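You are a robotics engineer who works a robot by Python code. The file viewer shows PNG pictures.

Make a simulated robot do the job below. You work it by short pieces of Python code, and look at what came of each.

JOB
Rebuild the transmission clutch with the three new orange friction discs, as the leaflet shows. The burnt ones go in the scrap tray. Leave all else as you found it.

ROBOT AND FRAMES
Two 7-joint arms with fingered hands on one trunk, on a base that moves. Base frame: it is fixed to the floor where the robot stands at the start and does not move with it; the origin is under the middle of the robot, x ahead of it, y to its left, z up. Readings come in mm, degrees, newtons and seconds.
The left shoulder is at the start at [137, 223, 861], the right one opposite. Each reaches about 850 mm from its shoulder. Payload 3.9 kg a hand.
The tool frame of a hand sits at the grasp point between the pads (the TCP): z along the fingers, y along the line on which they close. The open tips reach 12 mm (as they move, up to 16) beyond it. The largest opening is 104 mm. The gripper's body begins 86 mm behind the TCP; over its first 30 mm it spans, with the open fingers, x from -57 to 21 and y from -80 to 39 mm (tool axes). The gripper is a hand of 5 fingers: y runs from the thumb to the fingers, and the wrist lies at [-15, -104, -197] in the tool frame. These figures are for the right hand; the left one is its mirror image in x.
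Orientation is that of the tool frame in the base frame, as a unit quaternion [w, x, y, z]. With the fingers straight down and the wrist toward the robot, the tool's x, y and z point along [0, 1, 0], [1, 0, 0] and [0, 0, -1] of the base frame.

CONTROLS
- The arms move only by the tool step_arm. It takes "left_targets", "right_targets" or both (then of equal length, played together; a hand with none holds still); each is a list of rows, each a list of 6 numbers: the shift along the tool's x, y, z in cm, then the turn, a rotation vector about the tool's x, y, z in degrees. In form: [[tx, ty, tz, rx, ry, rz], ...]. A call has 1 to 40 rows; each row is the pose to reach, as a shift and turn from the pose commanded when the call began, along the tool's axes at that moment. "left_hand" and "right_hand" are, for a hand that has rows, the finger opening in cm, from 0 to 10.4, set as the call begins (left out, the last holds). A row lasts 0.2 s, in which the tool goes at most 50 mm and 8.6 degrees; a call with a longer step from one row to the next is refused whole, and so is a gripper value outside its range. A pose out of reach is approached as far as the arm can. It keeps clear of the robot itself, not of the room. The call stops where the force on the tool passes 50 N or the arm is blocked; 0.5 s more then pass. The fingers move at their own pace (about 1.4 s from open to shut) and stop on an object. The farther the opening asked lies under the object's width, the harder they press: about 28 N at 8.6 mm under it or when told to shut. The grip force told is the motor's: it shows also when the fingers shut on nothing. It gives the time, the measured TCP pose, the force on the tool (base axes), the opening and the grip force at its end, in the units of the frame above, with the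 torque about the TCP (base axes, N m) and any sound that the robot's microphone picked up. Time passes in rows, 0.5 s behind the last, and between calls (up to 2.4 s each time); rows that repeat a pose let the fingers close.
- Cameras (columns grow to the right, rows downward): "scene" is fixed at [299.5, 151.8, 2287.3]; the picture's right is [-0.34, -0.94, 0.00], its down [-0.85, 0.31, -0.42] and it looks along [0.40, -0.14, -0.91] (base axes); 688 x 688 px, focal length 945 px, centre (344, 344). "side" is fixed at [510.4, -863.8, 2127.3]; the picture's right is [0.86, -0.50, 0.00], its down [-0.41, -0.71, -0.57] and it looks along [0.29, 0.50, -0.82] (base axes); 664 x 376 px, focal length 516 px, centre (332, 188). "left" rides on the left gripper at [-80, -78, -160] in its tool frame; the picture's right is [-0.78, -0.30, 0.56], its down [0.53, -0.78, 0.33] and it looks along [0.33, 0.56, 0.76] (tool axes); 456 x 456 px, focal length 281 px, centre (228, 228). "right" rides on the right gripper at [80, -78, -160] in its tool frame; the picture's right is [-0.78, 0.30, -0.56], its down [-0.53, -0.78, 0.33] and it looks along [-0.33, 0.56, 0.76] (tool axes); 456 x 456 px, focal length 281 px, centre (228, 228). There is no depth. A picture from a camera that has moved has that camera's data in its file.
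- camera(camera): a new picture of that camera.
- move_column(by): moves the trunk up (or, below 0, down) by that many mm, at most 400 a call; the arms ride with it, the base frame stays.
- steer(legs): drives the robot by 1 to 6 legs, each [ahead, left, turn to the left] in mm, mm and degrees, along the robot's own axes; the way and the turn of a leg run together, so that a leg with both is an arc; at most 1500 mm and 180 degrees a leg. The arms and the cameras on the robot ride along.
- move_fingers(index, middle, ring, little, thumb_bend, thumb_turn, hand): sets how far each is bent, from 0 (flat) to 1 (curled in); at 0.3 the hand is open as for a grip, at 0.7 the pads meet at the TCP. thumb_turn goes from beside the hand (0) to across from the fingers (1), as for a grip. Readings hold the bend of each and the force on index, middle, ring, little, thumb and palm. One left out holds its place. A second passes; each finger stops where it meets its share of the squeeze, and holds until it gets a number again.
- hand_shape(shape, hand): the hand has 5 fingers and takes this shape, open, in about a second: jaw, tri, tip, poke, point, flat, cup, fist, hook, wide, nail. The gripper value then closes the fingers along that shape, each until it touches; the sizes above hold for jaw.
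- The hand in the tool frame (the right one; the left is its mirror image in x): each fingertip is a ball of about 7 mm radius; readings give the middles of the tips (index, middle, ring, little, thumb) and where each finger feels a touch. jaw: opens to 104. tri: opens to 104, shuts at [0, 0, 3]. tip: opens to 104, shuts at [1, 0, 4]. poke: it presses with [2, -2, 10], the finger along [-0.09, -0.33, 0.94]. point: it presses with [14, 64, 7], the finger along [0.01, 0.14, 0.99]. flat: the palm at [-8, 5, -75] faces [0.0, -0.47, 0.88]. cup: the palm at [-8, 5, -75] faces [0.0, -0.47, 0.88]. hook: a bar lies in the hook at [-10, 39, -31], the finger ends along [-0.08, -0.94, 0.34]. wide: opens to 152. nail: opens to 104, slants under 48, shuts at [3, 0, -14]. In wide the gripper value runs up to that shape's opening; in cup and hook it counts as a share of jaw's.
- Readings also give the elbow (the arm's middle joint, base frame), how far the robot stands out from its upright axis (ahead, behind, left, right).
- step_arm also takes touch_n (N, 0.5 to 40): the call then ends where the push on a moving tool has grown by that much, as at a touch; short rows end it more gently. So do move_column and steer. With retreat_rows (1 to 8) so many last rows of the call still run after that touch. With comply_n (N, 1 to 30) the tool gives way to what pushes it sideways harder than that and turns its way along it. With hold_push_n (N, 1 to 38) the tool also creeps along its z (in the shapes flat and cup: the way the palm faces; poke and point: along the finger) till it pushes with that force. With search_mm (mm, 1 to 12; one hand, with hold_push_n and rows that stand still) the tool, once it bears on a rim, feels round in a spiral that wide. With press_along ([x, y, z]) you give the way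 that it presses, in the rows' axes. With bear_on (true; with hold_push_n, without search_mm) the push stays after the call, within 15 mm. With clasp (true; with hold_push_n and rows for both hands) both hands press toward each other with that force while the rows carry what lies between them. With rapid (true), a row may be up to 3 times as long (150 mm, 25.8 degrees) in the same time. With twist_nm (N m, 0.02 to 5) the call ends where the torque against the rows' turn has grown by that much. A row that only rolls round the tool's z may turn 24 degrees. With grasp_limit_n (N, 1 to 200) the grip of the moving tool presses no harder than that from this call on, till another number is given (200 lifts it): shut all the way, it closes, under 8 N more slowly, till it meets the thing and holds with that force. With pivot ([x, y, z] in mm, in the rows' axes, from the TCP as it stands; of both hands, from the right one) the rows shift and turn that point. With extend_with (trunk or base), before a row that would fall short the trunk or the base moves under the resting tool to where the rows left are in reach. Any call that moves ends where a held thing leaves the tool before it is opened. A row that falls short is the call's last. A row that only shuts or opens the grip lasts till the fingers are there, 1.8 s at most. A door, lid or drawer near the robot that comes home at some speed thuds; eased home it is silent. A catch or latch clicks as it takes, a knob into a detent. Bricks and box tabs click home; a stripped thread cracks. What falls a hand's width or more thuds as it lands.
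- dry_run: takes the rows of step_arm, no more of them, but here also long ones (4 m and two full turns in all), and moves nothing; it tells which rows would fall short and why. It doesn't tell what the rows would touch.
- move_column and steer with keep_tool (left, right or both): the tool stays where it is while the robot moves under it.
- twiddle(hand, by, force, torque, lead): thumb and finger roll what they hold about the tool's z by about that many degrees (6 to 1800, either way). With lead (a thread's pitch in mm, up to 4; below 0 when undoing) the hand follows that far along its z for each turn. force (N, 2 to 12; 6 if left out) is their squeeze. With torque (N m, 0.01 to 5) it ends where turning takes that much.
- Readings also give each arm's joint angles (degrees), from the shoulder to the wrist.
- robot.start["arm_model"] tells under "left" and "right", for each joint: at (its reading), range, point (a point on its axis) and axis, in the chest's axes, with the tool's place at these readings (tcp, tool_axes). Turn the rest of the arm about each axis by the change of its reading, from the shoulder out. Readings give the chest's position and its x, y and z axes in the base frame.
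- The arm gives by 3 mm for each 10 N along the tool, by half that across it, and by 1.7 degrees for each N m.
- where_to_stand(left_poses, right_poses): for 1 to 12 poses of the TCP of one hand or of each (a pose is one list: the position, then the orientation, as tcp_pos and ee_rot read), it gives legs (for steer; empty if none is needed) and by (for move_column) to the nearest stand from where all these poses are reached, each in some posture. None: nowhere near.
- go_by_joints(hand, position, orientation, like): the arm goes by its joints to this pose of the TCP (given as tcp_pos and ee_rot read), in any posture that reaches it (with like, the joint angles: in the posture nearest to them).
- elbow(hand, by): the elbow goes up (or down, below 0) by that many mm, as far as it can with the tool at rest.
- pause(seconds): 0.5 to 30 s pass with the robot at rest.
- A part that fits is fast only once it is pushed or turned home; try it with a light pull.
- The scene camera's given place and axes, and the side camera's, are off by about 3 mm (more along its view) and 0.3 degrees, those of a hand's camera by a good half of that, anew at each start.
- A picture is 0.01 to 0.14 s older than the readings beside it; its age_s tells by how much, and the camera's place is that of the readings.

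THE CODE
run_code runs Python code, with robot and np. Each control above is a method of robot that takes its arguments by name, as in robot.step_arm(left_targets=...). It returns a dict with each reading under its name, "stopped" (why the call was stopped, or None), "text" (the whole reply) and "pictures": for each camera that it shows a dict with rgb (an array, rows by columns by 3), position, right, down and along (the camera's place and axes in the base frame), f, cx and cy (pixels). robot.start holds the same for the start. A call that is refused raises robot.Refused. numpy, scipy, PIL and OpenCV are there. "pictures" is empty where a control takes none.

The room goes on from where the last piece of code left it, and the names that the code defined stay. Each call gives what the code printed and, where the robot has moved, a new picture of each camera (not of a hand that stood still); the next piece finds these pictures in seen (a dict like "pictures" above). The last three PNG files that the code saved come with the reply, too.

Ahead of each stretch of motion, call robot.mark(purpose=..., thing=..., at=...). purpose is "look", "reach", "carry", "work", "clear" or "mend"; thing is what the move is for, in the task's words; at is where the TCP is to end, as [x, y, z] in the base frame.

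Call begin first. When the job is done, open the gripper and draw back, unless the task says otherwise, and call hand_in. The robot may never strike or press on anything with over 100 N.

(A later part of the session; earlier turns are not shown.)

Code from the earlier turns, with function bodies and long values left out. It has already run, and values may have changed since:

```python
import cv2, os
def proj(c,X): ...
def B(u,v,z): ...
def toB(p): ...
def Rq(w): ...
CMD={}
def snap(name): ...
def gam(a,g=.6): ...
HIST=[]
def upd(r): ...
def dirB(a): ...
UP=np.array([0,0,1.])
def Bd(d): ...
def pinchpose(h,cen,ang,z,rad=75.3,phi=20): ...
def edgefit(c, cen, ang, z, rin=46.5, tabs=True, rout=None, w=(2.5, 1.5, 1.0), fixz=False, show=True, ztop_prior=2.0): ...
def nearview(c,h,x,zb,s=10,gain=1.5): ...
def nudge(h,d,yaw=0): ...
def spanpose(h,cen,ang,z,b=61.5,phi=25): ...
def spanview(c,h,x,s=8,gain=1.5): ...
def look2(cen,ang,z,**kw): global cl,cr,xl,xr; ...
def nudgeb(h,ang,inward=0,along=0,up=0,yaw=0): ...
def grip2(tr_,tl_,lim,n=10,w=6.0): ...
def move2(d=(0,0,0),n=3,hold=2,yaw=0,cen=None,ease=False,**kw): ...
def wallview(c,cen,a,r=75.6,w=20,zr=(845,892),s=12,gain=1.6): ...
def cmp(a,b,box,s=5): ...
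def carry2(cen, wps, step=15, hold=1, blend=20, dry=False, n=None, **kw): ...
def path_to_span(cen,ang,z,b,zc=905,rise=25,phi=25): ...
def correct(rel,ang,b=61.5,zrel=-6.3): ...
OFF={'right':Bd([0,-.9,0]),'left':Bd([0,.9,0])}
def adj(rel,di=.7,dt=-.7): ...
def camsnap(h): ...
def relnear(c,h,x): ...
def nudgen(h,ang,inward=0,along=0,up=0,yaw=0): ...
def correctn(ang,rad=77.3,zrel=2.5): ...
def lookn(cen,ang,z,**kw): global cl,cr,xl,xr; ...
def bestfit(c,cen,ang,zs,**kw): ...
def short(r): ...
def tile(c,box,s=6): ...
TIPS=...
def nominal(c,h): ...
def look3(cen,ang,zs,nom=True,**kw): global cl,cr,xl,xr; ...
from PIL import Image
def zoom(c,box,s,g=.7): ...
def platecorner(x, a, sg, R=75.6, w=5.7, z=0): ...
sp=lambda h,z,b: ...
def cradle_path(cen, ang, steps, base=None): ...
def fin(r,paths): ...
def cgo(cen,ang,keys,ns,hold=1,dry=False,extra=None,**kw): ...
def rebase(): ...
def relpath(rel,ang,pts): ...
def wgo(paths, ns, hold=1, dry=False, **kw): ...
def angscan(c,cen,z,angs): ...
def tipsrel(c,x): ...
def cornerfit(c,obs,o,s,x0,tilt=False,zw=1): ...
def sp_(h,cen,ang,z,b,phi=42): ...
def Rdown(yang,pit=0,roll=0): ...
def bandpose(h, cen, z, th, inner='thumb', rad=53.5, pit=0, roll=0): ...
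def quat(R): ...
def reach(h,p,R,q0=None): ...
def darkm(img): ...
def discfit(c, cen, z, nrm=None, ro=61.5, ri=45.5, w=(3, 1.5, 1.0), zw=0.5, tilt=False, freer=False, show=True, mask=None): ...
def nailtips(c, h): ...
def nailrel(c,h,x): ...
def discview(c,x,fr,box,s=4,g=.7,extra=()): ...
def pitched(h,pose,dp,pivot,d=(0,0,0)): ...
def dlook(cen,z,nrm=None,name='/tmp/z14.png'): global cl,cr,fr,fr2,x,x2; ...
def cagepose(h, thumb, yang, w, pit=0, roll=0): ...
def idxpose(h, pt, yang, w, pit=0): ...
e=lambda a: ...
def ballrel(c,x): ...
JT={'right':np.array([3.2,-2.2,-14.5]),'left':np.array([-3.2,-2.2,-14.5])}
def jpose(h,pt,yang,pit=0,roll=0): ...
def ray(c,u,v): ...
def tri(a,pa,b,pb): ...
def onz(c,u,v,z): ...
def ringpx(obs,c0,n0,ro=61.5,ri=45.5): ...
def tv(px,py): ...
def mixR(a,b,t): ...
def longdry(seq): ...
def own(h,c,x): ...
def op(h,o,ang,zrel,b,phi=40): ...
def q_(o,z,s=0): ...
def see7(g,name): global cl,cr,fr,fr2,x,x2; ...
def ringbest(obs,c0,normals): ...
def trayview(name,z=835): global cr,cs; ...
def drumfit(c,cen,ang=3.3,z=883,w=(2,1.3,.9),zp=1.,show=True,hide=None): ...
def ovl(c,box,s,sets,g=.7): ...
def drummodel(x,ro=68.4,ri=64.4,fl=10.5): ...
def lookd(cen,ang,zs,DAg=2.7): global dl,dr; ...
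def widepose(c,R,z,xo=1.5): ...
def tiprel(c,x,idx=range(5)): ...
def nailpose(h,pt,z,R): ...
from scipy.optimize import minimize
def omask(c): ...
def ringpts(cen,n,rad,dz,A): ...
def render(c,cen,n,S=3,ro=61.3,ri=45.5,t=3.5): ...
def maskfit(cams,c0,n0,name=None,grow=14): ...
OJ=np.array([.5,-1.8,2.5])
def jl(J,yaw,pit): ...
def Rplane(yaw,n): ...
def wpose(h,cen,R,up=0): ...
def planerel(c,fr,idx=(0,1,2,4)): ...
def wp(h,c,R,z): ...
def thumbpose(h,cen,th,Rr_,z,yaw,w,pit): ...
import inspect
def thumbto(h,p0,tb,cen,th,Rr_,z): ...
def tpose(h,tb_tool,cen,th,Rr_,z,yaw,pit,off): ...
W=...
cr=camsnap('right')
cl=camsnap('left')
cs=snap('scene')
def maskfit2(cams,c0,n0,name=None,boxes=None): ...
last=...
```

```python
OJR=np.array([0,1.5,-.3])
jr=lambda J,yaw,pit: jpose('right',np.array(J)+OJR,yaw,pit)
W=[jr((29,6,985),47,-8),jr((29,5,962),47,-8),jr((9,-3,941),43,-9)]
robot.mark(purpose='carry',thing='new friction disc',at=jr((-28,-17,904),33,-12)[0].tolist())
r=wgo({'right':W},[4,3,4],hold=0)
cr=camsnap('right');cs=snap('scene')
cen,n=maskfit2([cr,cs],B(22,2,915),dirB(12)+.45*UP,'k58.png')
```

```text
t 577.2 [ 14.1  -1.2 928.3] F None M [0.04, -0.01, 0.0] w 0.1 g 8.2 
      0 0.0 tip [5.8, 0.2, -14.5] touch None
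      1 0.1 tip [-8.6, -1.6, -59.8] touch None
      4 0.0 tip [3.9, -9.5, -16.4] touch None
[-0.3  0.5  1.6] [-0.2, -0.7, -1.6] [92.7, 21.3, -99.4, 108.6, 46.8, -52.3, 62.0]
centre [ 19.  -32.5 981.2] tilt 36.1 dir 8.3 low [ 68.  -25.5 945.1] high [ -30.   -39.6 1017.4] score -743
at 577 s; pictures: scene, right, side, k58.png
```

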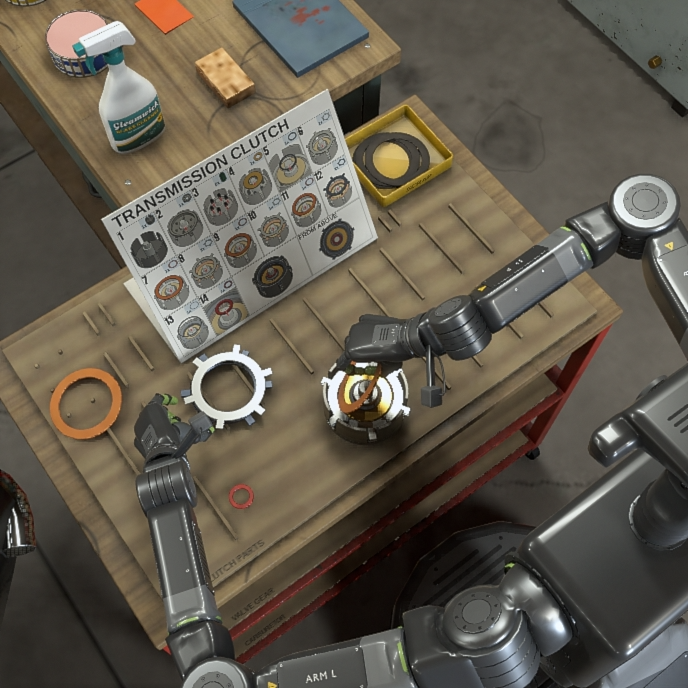

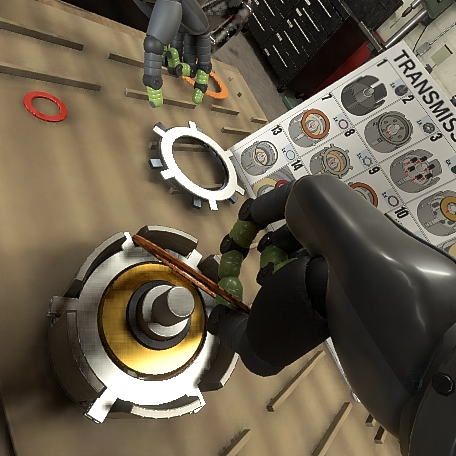

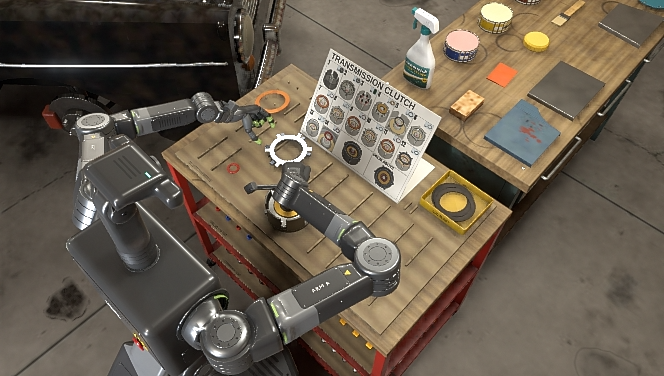

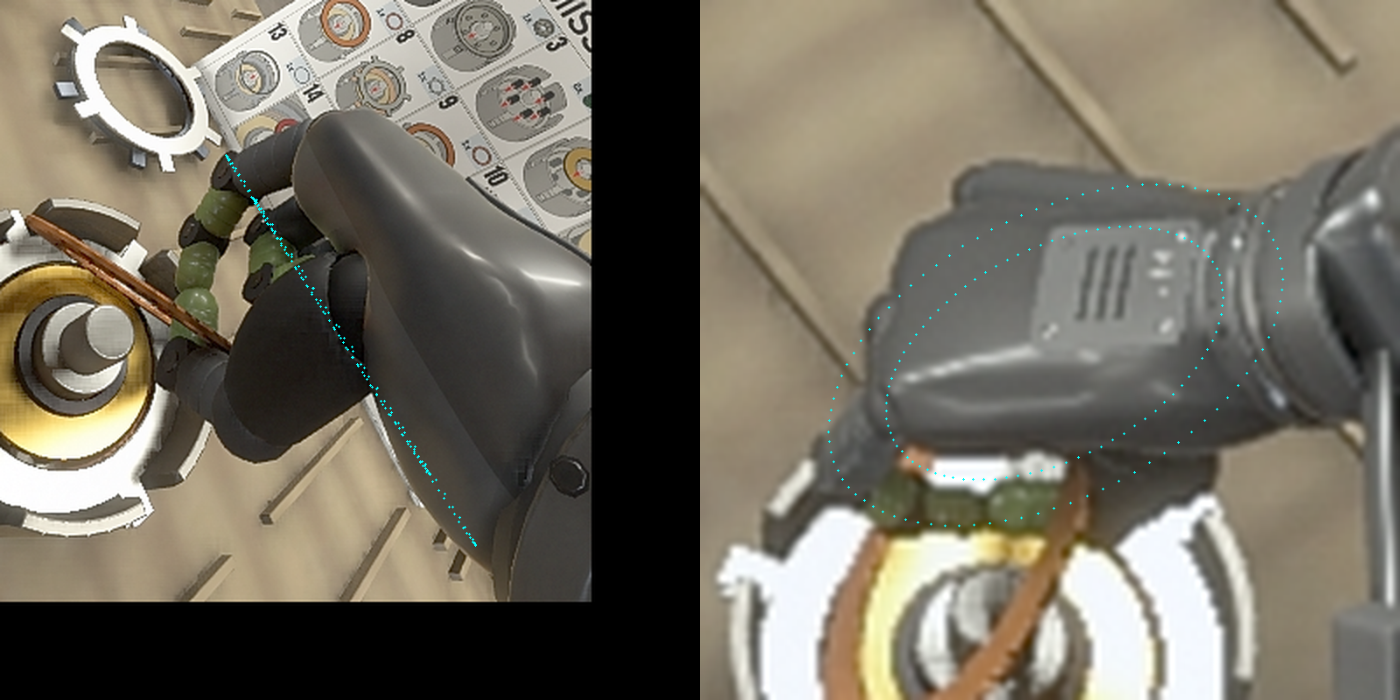

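```python
def finefit(cams,c0,n0s,name=None):
    Wt=[]
    for c in cams:
        m=omask(c);f=c['rgb'].astype(float);occ=((f.max(2)-f.min(2)<22)&(f.max(2)<125))|((f[...,1]>f[...,0]+4)&(f[...,1]>f[...,2]+10))|(f.max(2)<45)
        Wt.append(cv2.GaussianBlur(np.where(m,1.,np.where(occ,-.12,-.6)).astype(np.float32),(0,0),1.2))
    best=None
    for n0 in n0s:
        n0=np.array(n0,float)/np.linalg.norm(n0);a1=np.cross(n0,UP if abs(n0[2])<.95 else dirB(0));a1/=np.linalg.norm(a1);a2=np.cross(n0,a1)
        def un(x): n=n0+x[3]/60*a1+x[4]/60*a2;return c0+x[:3],n/np.linalg.norm(n)
        f=lambda x:-sum(float((render(c,*un(x),S=2)*w).sum())*(6 if c['f']>600 else 1) for c,w in zip(cams,Wt))+2*np.sum(x[:3]**2)/4
        x=np.zeros(5)
        for st in(5.,2.): r=minimize(f,x,method='Nelder-Mead',options=dict(initial_simplex=np.vstack([x,x+st*np.eye(5)]),xatol=.2,fatol=2,maxfev=160));x=r.x
        if best is None or r.fun<best[0]: best=(r.fun,)+un(x)
    _,cen,n=best;rb=np.array([toB(p) for p in ringpts(cen,n,61.3,0,np.radians(np.arange(0,360,1.)))]);nb=np.array([n@dirB(0),n@dirB(90),n[2]])
    print('centre',toB(cen).round(1),'tilt %.1f dir %.1f'%(np.degrees(np.arccos(nb[2])),np.degrees(np.arctan2(nb[1],nb[0]))),'low',rb[rb[:,2].argmin()].round(1),'high',rb[rb[:,2].argmax()].round(1),'score',round(-best[0]))
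    if name:
        A=np.radians(np.arange(0,360,4.));ims=[];P=np.vstack([ringpts(cen,n,r_,0,A) for r_ in(61.3,45.5)])
        for c in cams:
            q=proj(c,P);m=(q.max(0)+q.min(0))/2;hw=int(max(np.ptp(q,axis=0))/2*1.5);s=max(1,int(round(400/hw)));hw=400//s
            bx=(int(m[0]-hw),int(m[1]-hw),int(m[0]+hw),int(m[1]+hw));im=zoom(c,bx,s).copy()
            for u,v in q: cv2.circle(im,(int((u-bx[0])*s),int((v-bx[1])*s)),1,(0,255,255),-1)
            ims.append(cv2.resize(im,(700,700)))
        Image.fromarray(np.hstack(ims)).save(name)
    return cen,n
cen,n=finefit([cr,cs],B(12,0,916),[dirB(a)+.55*UP for a in(15,28,40)],'k59.png')
```

```text
centre [1.170e+01 6.000e-01 9.103e+02] tilt 59.1 dir 36.9 low [ 36.8  19.4 857.7] high [-13.5 -18.3 962.9] score 2278
at 577 s; pictures: k59.png
```

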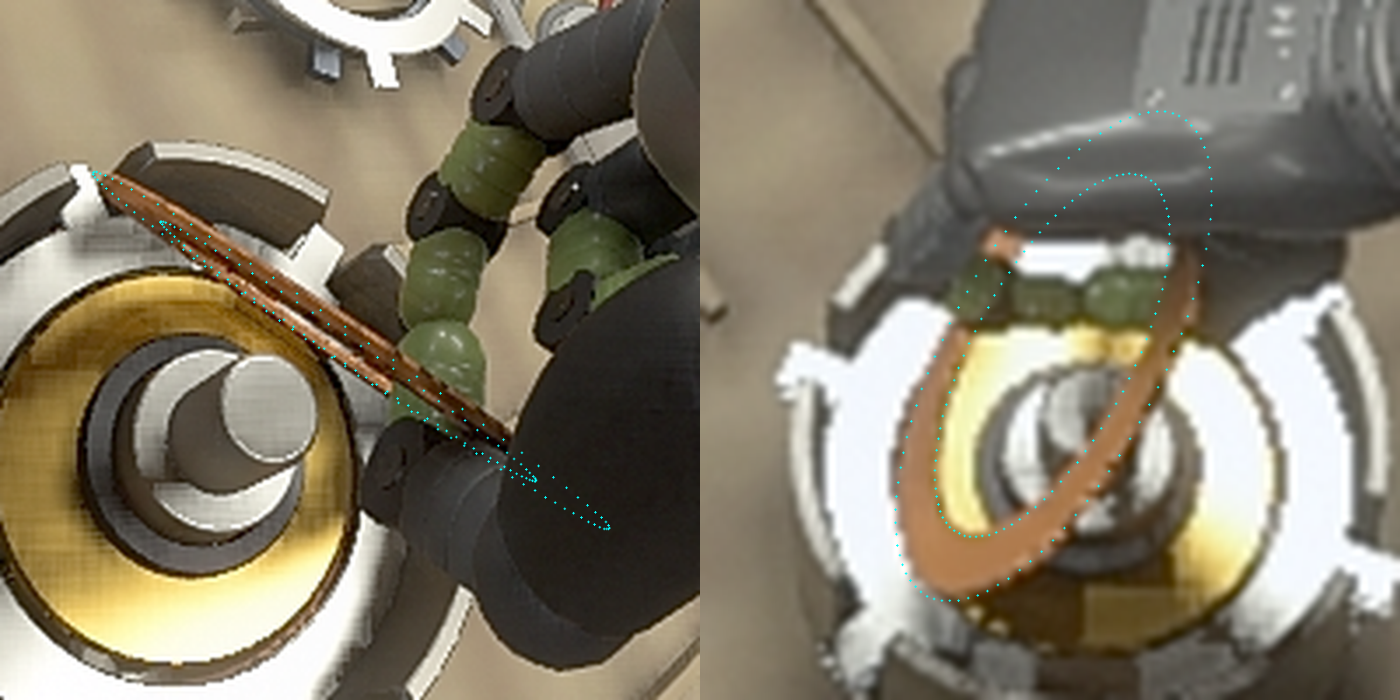

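```python
OJR=np.array([0.3,1.0,-1.5])
W=[jr((-12,-11,921),38,-10),jr((-27,-17,904),33,-12)]
r=wgo({'right':W},[3,3],hold=1)
cr=camsnap('right');cs=snap('scene')
cen,n=finefit([cr,cs],B(2,0,890),[dirB(a)*.55+UP for a in(20,35)],'k60.png')
```

```text
t 578.9 [-19.9 -16.9 889.3] F None M [-0.02, -0.02, 0.01] w 0.1 g 8.2 
      0 0.0 tip [5.8, 0.2, -14.5] touch None
      1 0.0 tip [-8.6, -1.6, -59.8] touch None
      4 0.3 tip [3.9, -9.5, -16.4] touch [0.6, -27.3, -35.9]
[ 0.8 -0.1  0.6] [0.3, 0.8, -1.1] [85.2, 22.1, -101.0, 118.3, 27.8, -65.6, 80.4]
centre [ -5.4  -4.3 890.8] tilt 31.2 dir 48.8 low [ 29.4  35.  859. ] high [-40.1 -43.6 922.5] score 7604
at 579 s; pictures: scene, right, side, k60.png
```

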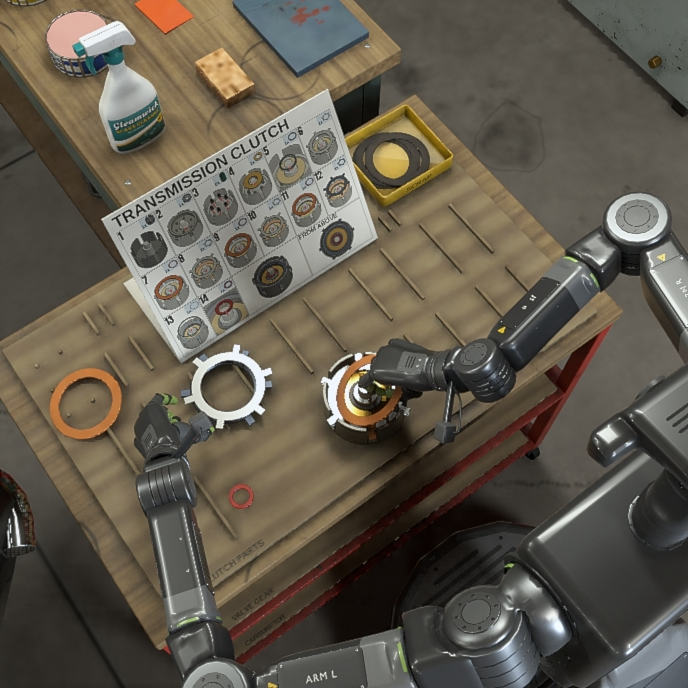

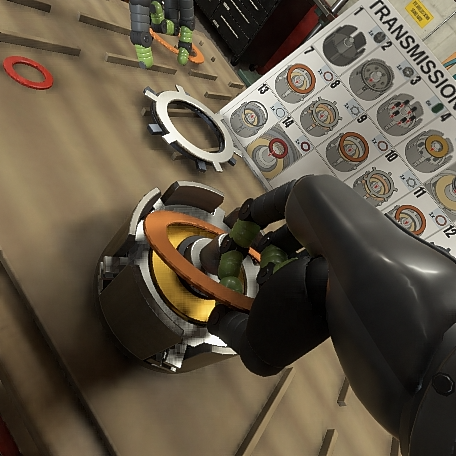

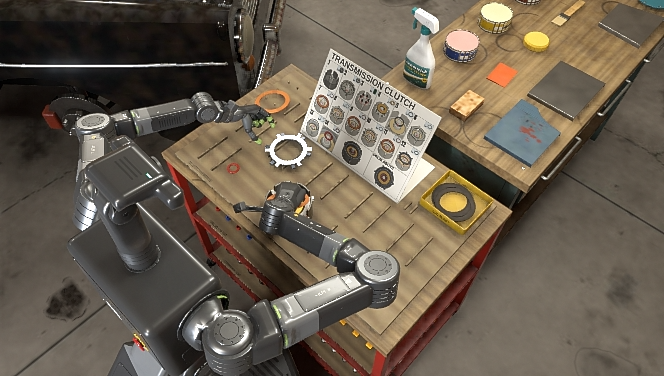

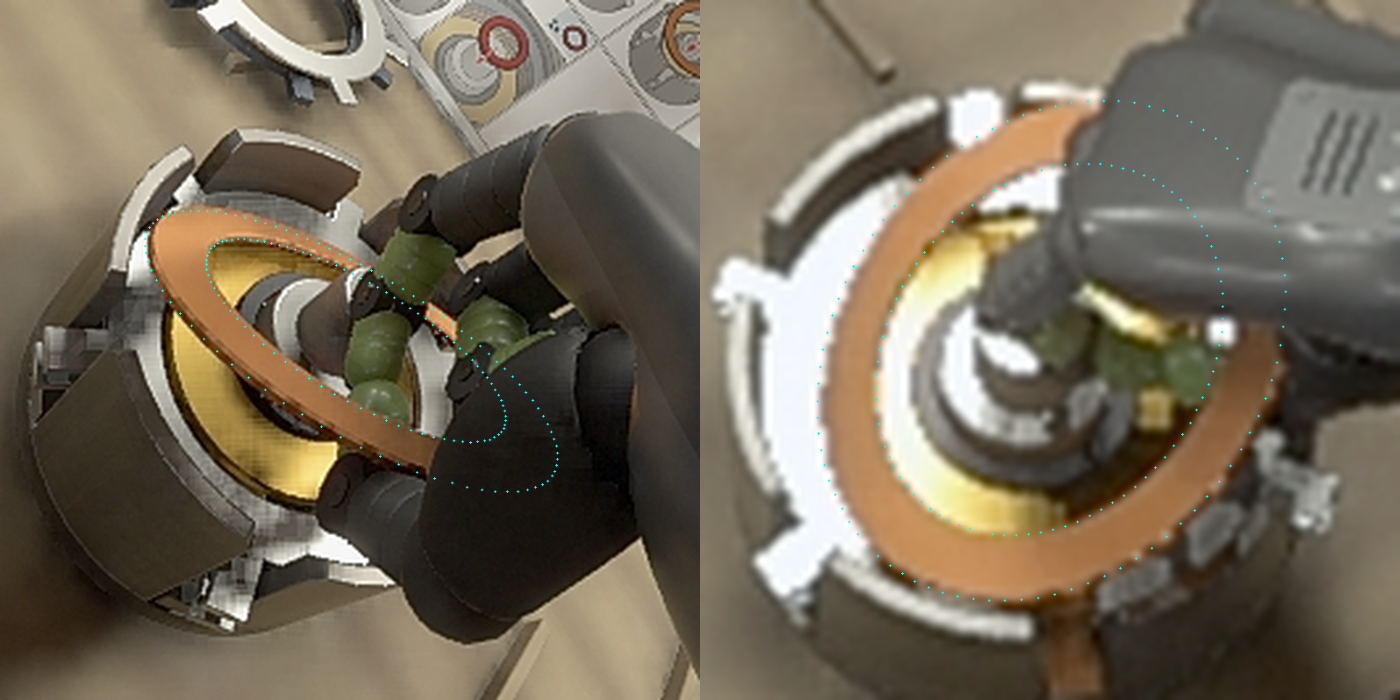

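```python
OJR=np.array([0.,1.0,-1.])
W=[jr((-19,-7.5,905.5),35,-13)]
r=wgo({'right':W},[3],hold=0)
cr=camsnap('right');cs=snap('scene')
cen,n=finefit([cr,cs],B(2,4,891),[dirB(a)*.6+UP for a in(45,)],'k61.png')
```

```text
t 579.9 [-12.2  -6.6 890.9] F None M [-0.02, 0.0, 0.02] w 0.1 g 8.3 
      0 0.1 tip [5.2, 0.2, -15.1] touch None
      1 0.0 tip [-8.6, -1.6, -59.8] touch None
      4 0.3 tip [2.6, -11.6, -16.0] touch [-2.4, -29.9, -44.9]
[0.6 0.3 0.1] [-0.6, -0.1, 0.2] [85.3, 21.3, -100.7, 116.0, 28.2, -62.5, 78.3]
centre [ -2.6  -3.2 893.3] tilt 36.1 dir 39.2 low [ 35.6  28.4 857.2] high [-40.7 -34.7 929.5] score 5919
at 580 s; pictures: scene, right, side, k61.png
```

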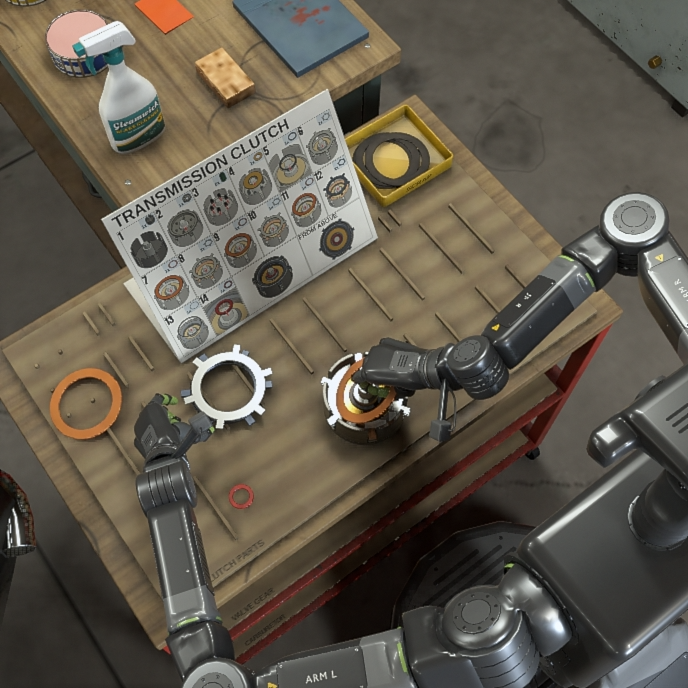

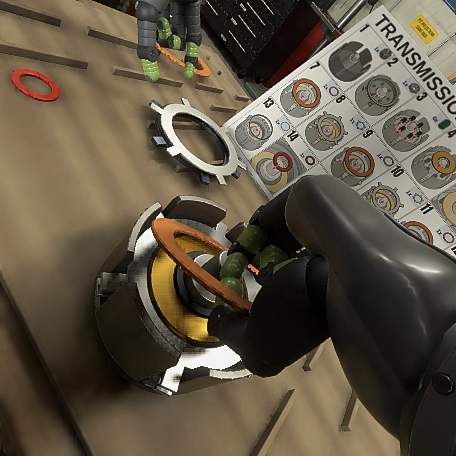

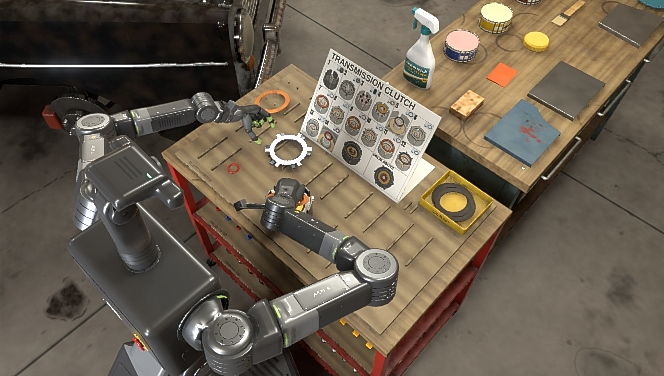

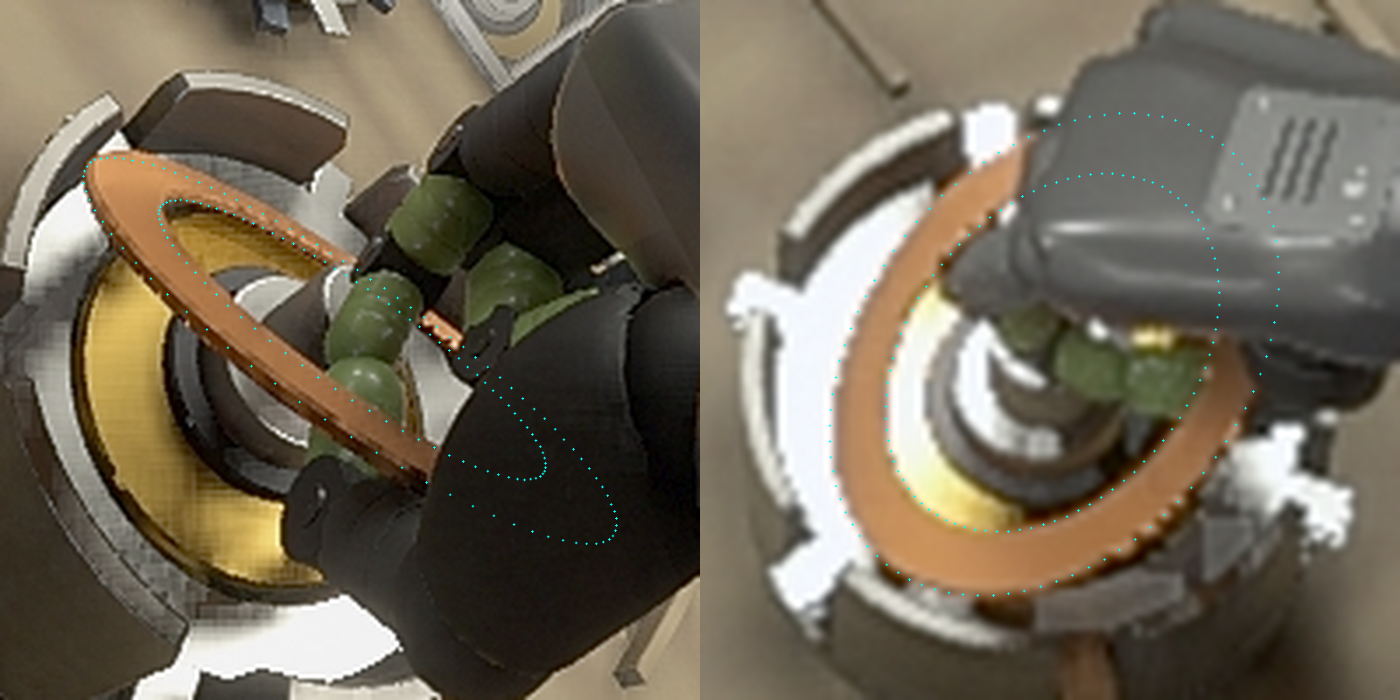

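```python
DC=np.array([-1.,-.8]);tbt=np.array([1.1,-29.6,-14.8])
tp=lambda d,z,pit,yaw=33: tpose('right',tbt,DC,212.8,d,z,yaw,pit,OFF['right']+Bd(0,1,-1))
print(toB(CMD['right'][0]+CMD['right'][1].apply(tbt)))
W=[tp(62,899,-15),tp(80,898,-18),tp(90,896,-21)]
robot.mark(purpose='carry',thing='new friction disc',at=W[-1][0].tolist())
r=wgo({'right':W},[2,2,2],hold=2,right_hand=4.2)
cr=camsnap('right');cs=snap('scene')
Image.fromarray(np.hstack([zoom(cr,(60,130,300,370),4),zoom(cs,(306,334,426,454),8)])).save('k62.png')
```

```text
[-39.72027833 -24.47212172 898.62865213]
Traceback (most recent call last):
  File "code301", line 4, in <module>
    W=[tp(62,899,-15),tp(80,898,-18),tp(90,896,-21)]
       ~~^^^^^^^^^^^^
  File "code301", line 2, in <lambda>
    tp=lambda d,z,pit,yaw=33: tpose('right',tbt,DC,212.8,d,z,yaw,pit,OFF['right']+Bd(0,1,-1))
                                                                                  ~~^^^^^^^^
TypeError: Bd() takes 1 positional argument but 3 were given
at 580 s; pictures: none, as the robot has not moved
```

```python
oR=OFF['right']+dirB(90)*1-UP*1
tp=lambda d,z,pit,yaw=33: tpose('right',tbt,DC,212.8,d,z,yaw,pit,oR)
W=[tp(56,899,-15),tp(76,898,-18),tp(90,896,-21)]
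robot.mark(purpose='carry',thing='new friction disc',at=W[-1][0].tolist())
r=wgo({'right':W},[2,2,2],hold=2,right_hand=4.2)
cr=camsnap('right');cs=snap('scene')
Image.fromarray(np.hstack([zoom(cr,(60,130,300,370),4),zoom(cs,(306,334,426,454),8)])).save('k62.png')
```

```text
t 581.5 [-46.6 -33.8 893.6] F [-0.34, -0.02, 0.36] M [0.01, -0.01, 0.01] w 42.4 g 0.0 
      0 0.0 tip [1.1, 28.6, -14.4] touch None
      1 0.0 tip [-8.1, -4.8, -47.1] touch None
      4 0.0 tip [1.6, -28.7, -14.9] touch None
[ 1.8 -1.4  1.8] [0.0, -0.6, 1.0] [80.1, 26.9, -103.0, 128.3, 10.4, -70.5, 86.5]
at 582 s; pictures: scene, right, side, k62.png
```

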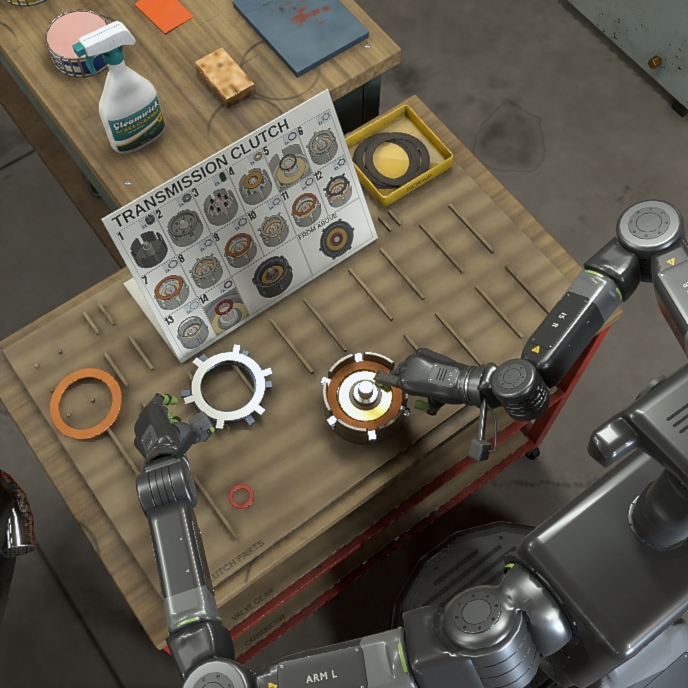

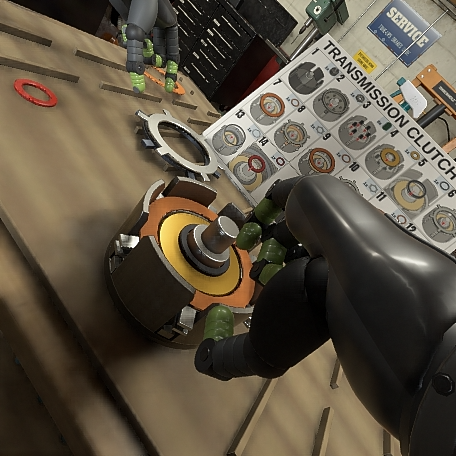

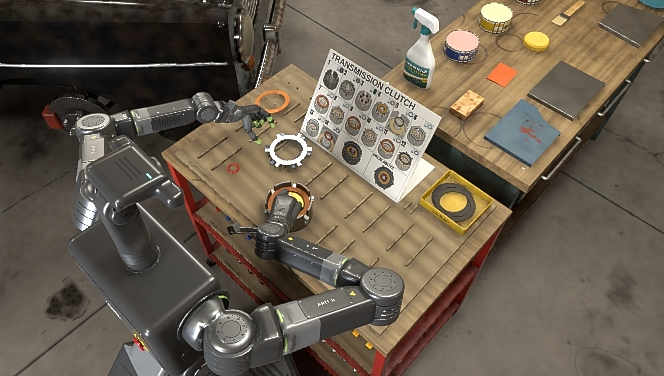

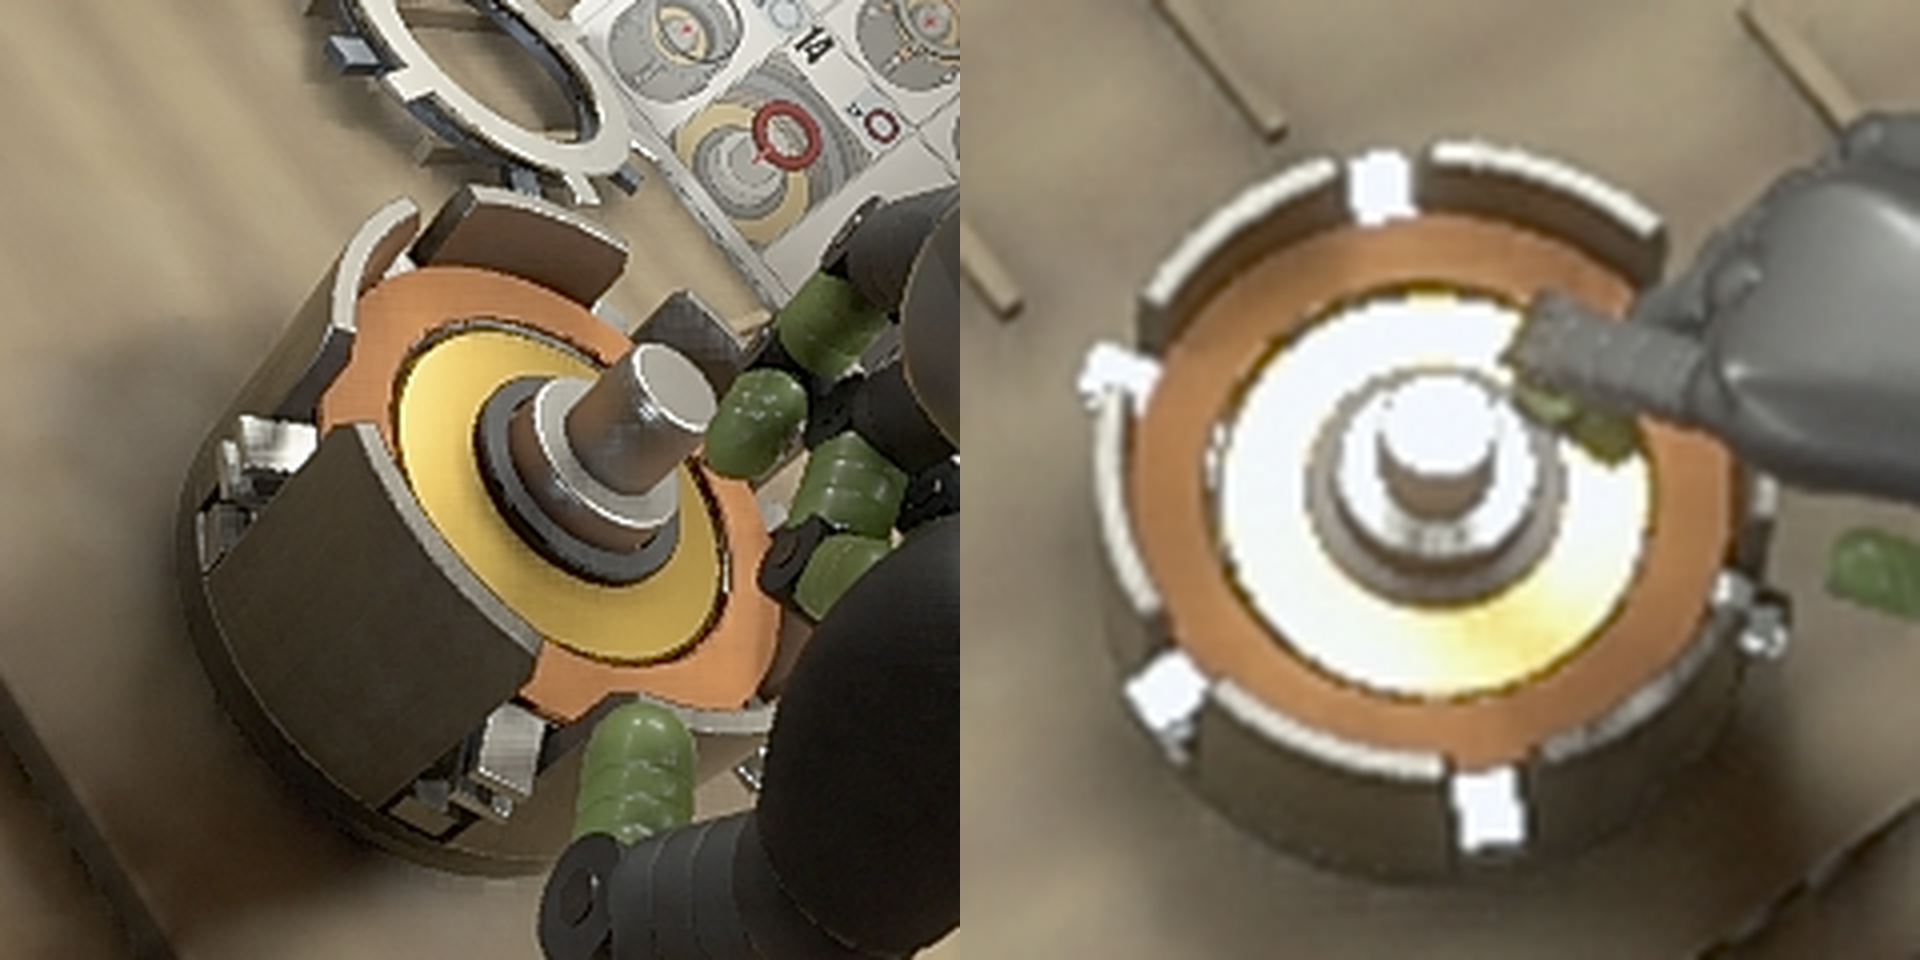

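```python
x,fr=discfit(cr,(-1,-1),863.5,tilt=True,w=(2,1.2,.8))
xd=drumfit(cr,(-1,-.8),2.8)
Image.fromarray(discview(cr,x,fr,(90,160,290,360),5)).save('k63.png')
```

```text
disc [ 1.000e-01 -1.000e+00  8.626e+02] slope [ 0.3 -0.2] r [61.5 45.5] n 109 mad 0.22
drum [ -3.4  -2.  884.4   3.1] n 61 mad 0.19
at 582 s; pictures: k63.png
```

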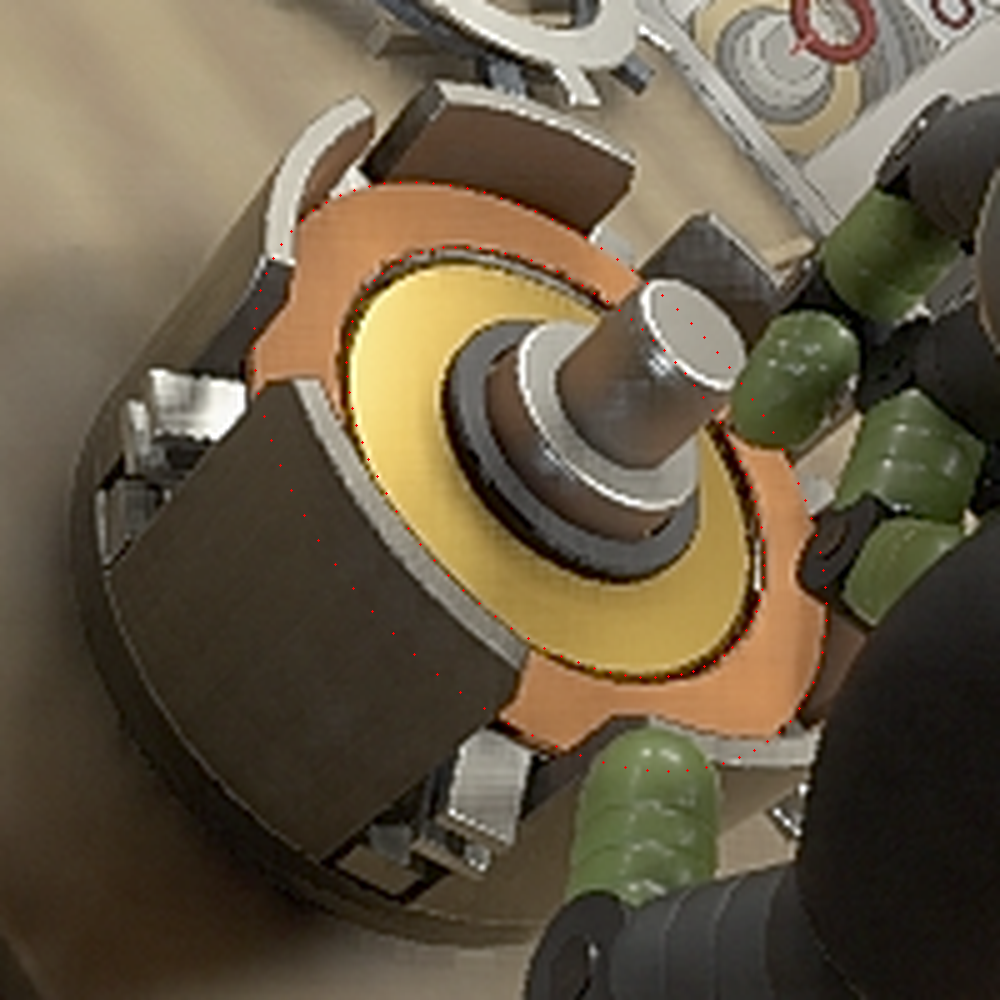

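```python
import linecache,re
ks=sorted([k for k in linecache.cache if re.fullmatch(r'code\d+',k)],key=lambda k:int(k[4:]))
print(TIPS)
cl=camsnap('left')
def topview(c,z,u0,u1,v0,v1,s=4,g=.7):
    U,V=np.meshgrid(np.arange(u1,u0,-1/s),np.arange(v1,v0,-1/s),indexing='ij')
    P=B(0,0,z)+U[...,None]*dirB(0)+V[...,None]*dirB(90)
    uv=proj(c,P.reshape(-1,3)).reshape(U.shape+(2,)).astype(np.float32)
    im=cv2.remap(gam(c['rgb'],g),uv[...,0],uv[...,1],cv2.INTER_CUBIC)
    for u in range(int(np.ceil(u0/20))*20,int(u1)+1,20): cv2.line(im,(0,int((u1-u)*s)),(8,int((u1-u)*s)),(255,0,0));cv2.putText(im,str(u),(10,int((u1-u)*s)+4),0,.4,(255,0,0))
    for v in range(int(np.ceil(v0/20))*20,int(v1)+1,20): cv2.line(im,(int((v1-v)*s),0),(int((v1-v)*s),8),(255,0,0));cv2.putText(im,str(v),(int((v1-v)*s)-10,20),0,.4,(255,0,0))
    return im,lambda u,v:(int((v1-v)*s),int((u1-u)*s))
ims=[]
for c in(cl,cs):
    im,f=topview(c,824.4,55,265,60,280)
    for a in(75,135,-45,-105):
        for R_ in(74.2,80): cv2.circle(im,f(155.3+R_*np.cos(np.radians(a)),166.7+R_*np.sin(np.radians(a))),22,(0,255,255),1)
    ims.append(im)
Image.fromarray(np.hstack(ims)).save('k64.png')
```

```text
{'right': (array([-0.5, 38.7,  4. ]), array([  0.3, -38.7,   3.2])), 'left': (array([ 0.3, 38.7,  4. ]), array([ -0.5, -38.7,   3.2]))}
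at 582 s; pictures: k64.png
```

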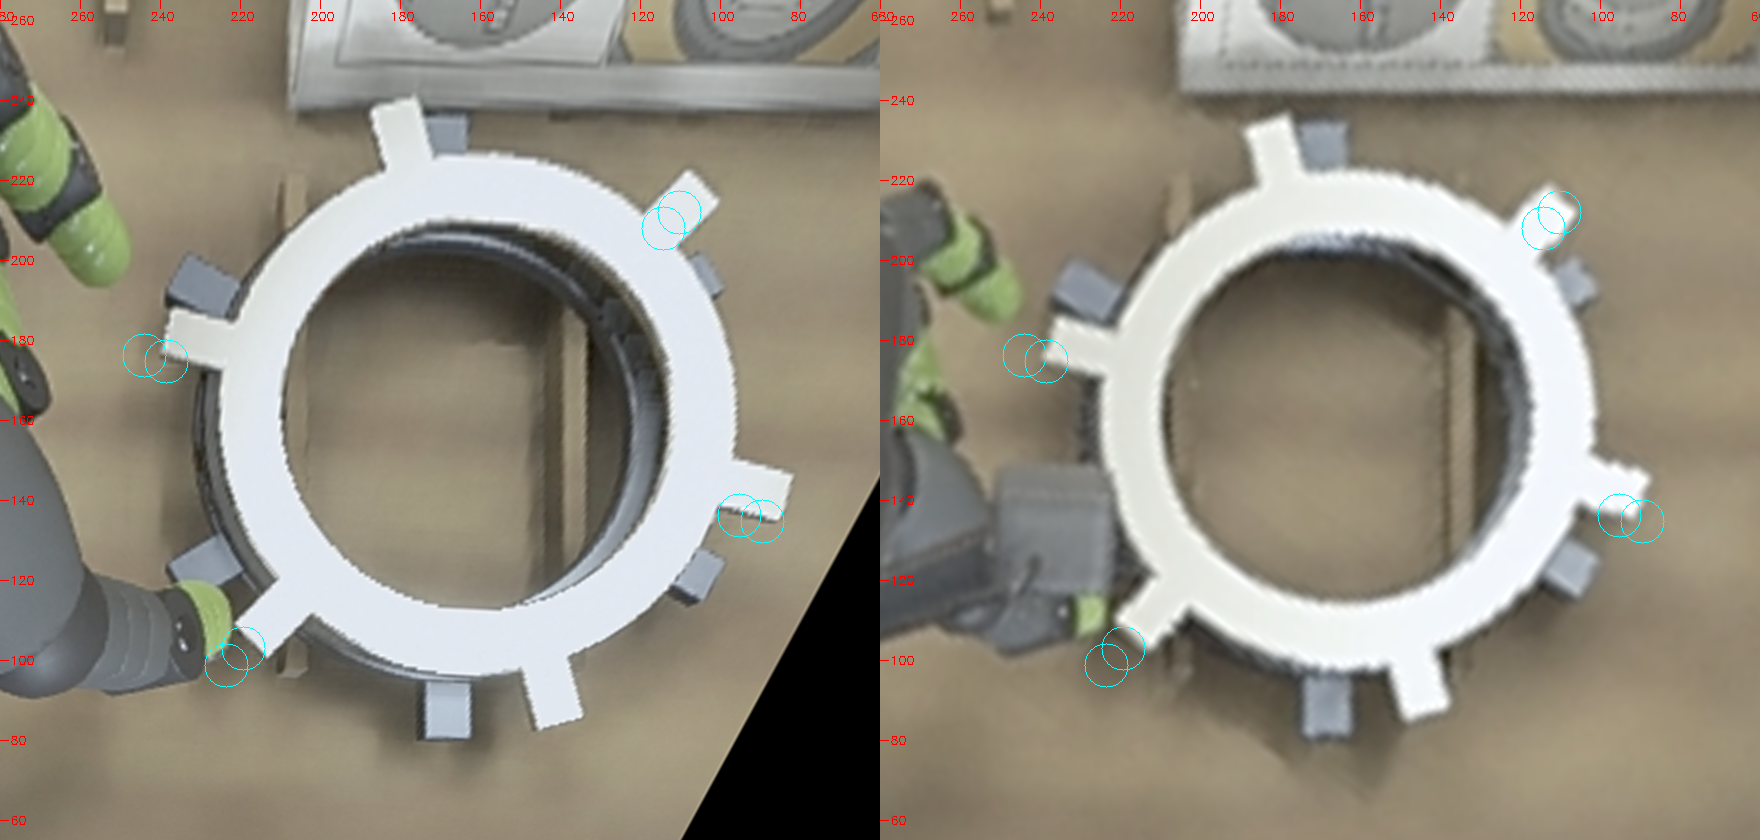

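```python
c10=(155.3,166.7)
hovP={h:sp_(h,c10,45,839,76.5,36) for h in('right','left')}
p,R=CMD['right']
W=[(p+Bd((0,-6,30)),mixR(R,hovP['right'][1],.1)),(B(40,-20,955),mixR(R,hovP['right'][1],.5))]
robot.mark(purpose='clear',thing='new friction disc',at=list(W[-1][0]))
print(np.degrees((hovP['right'][1]*R.inv()).magnitude()))
longdry({'right':W+[sp_('right',c10,45,905,100,36),sp_('right',c10,45,862,82,36),hovP['right']]})
r=wgo({'right':W},[2,5],hold=0)
r=upd(robot.hand_shape(shape='tip',hand='right'))
WR=[sp_('right',c10,45,905,100,36),sp_('right',c10,45,862,82,36),hovP['right']]
WL=[sp_('left',c10,45,860,83.5,36),sp_('left',c10,45,852,80,36),hovP['left']]
robot.mark(purpose='reach',thing='top steel plate',at=list(hovP['right'][0]))
r=wgo({'right':WR,'left':WL},[6,4,3],hold=1,right_hand=6.3,left_hand=6.3,grasp_limit_n=10)
rel=look3(c10,45.1,[836.7])
```

```text
41.838411722320274
every row is in reach
right fingertips at the last pose, as now bent (base frame): [[995.0, 64.0, 856.0], [982.0, 24.0, 877.0], [989.0, 6.0, 874.0], [995.0, -5.0, 872.0], [947.0, 34.0, 856.0]]
t 583.5 [ 41.  -20.7 956.7] F None M [-0.01, -0.01, -0.01] w 42.4 g 0.1 
      0 0.0 tip [1.1, 28.6, -14.4] touch None
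      1 0.0 tip [-8.1, -4.8, -47.1] touch None
      4 0.1 tip [1.6, -28.7, -14.9] touch None
[ 1.  -0.7  1.7] [-0.6, 0.5, 1.0] [88.0, 29.1, -92.9, 110.4, 42.0, -50.2, 81.2]
t587.5 
  r z843.2 F[-0.1  0.  -0.3] | I 0.1 [-0.2, 38.1, 4.1] None | T 0.1 [0.3, -39.1, 2.7] None
  l z844.2 F[-0.1 -0.1  0.2] | I 0.0 [-0.4, 37.9, 4.1] None | T 0.0 [-0.5, -40.0, 3.2] None
right [1.4 0.5 0.8] 64.4 0.2 [0.1, 0.0, 0.0, 0.1, 0.1, 0.0] [75.2, -2.2, -88.7, 44.1, 83.5, -28.3, 40.2]
left [ 1.9 -1.2  2.1] 60.6 0.0 [0.0, 0.1, 0.1, 0.0, 0.0, 0.0] [54.2, 61.7, -64.5, 84.9, 77.9, -28.6, 44.4]
fit [154.6 166.7 835.6  45.1] (93, 0.1)
fit [153.8 164.6 835.7  45. ] (79, 0.22)
left index (c,b,vs top) [42.7 74.7  4.4] thumb [-34.8  75.    4.4]
right index (c,b,vs top) [41.2 76.3  3.4] thumb [-36.2  76.    3.2]
at 588 s; pictures: scene, right, left, side, a.png
```

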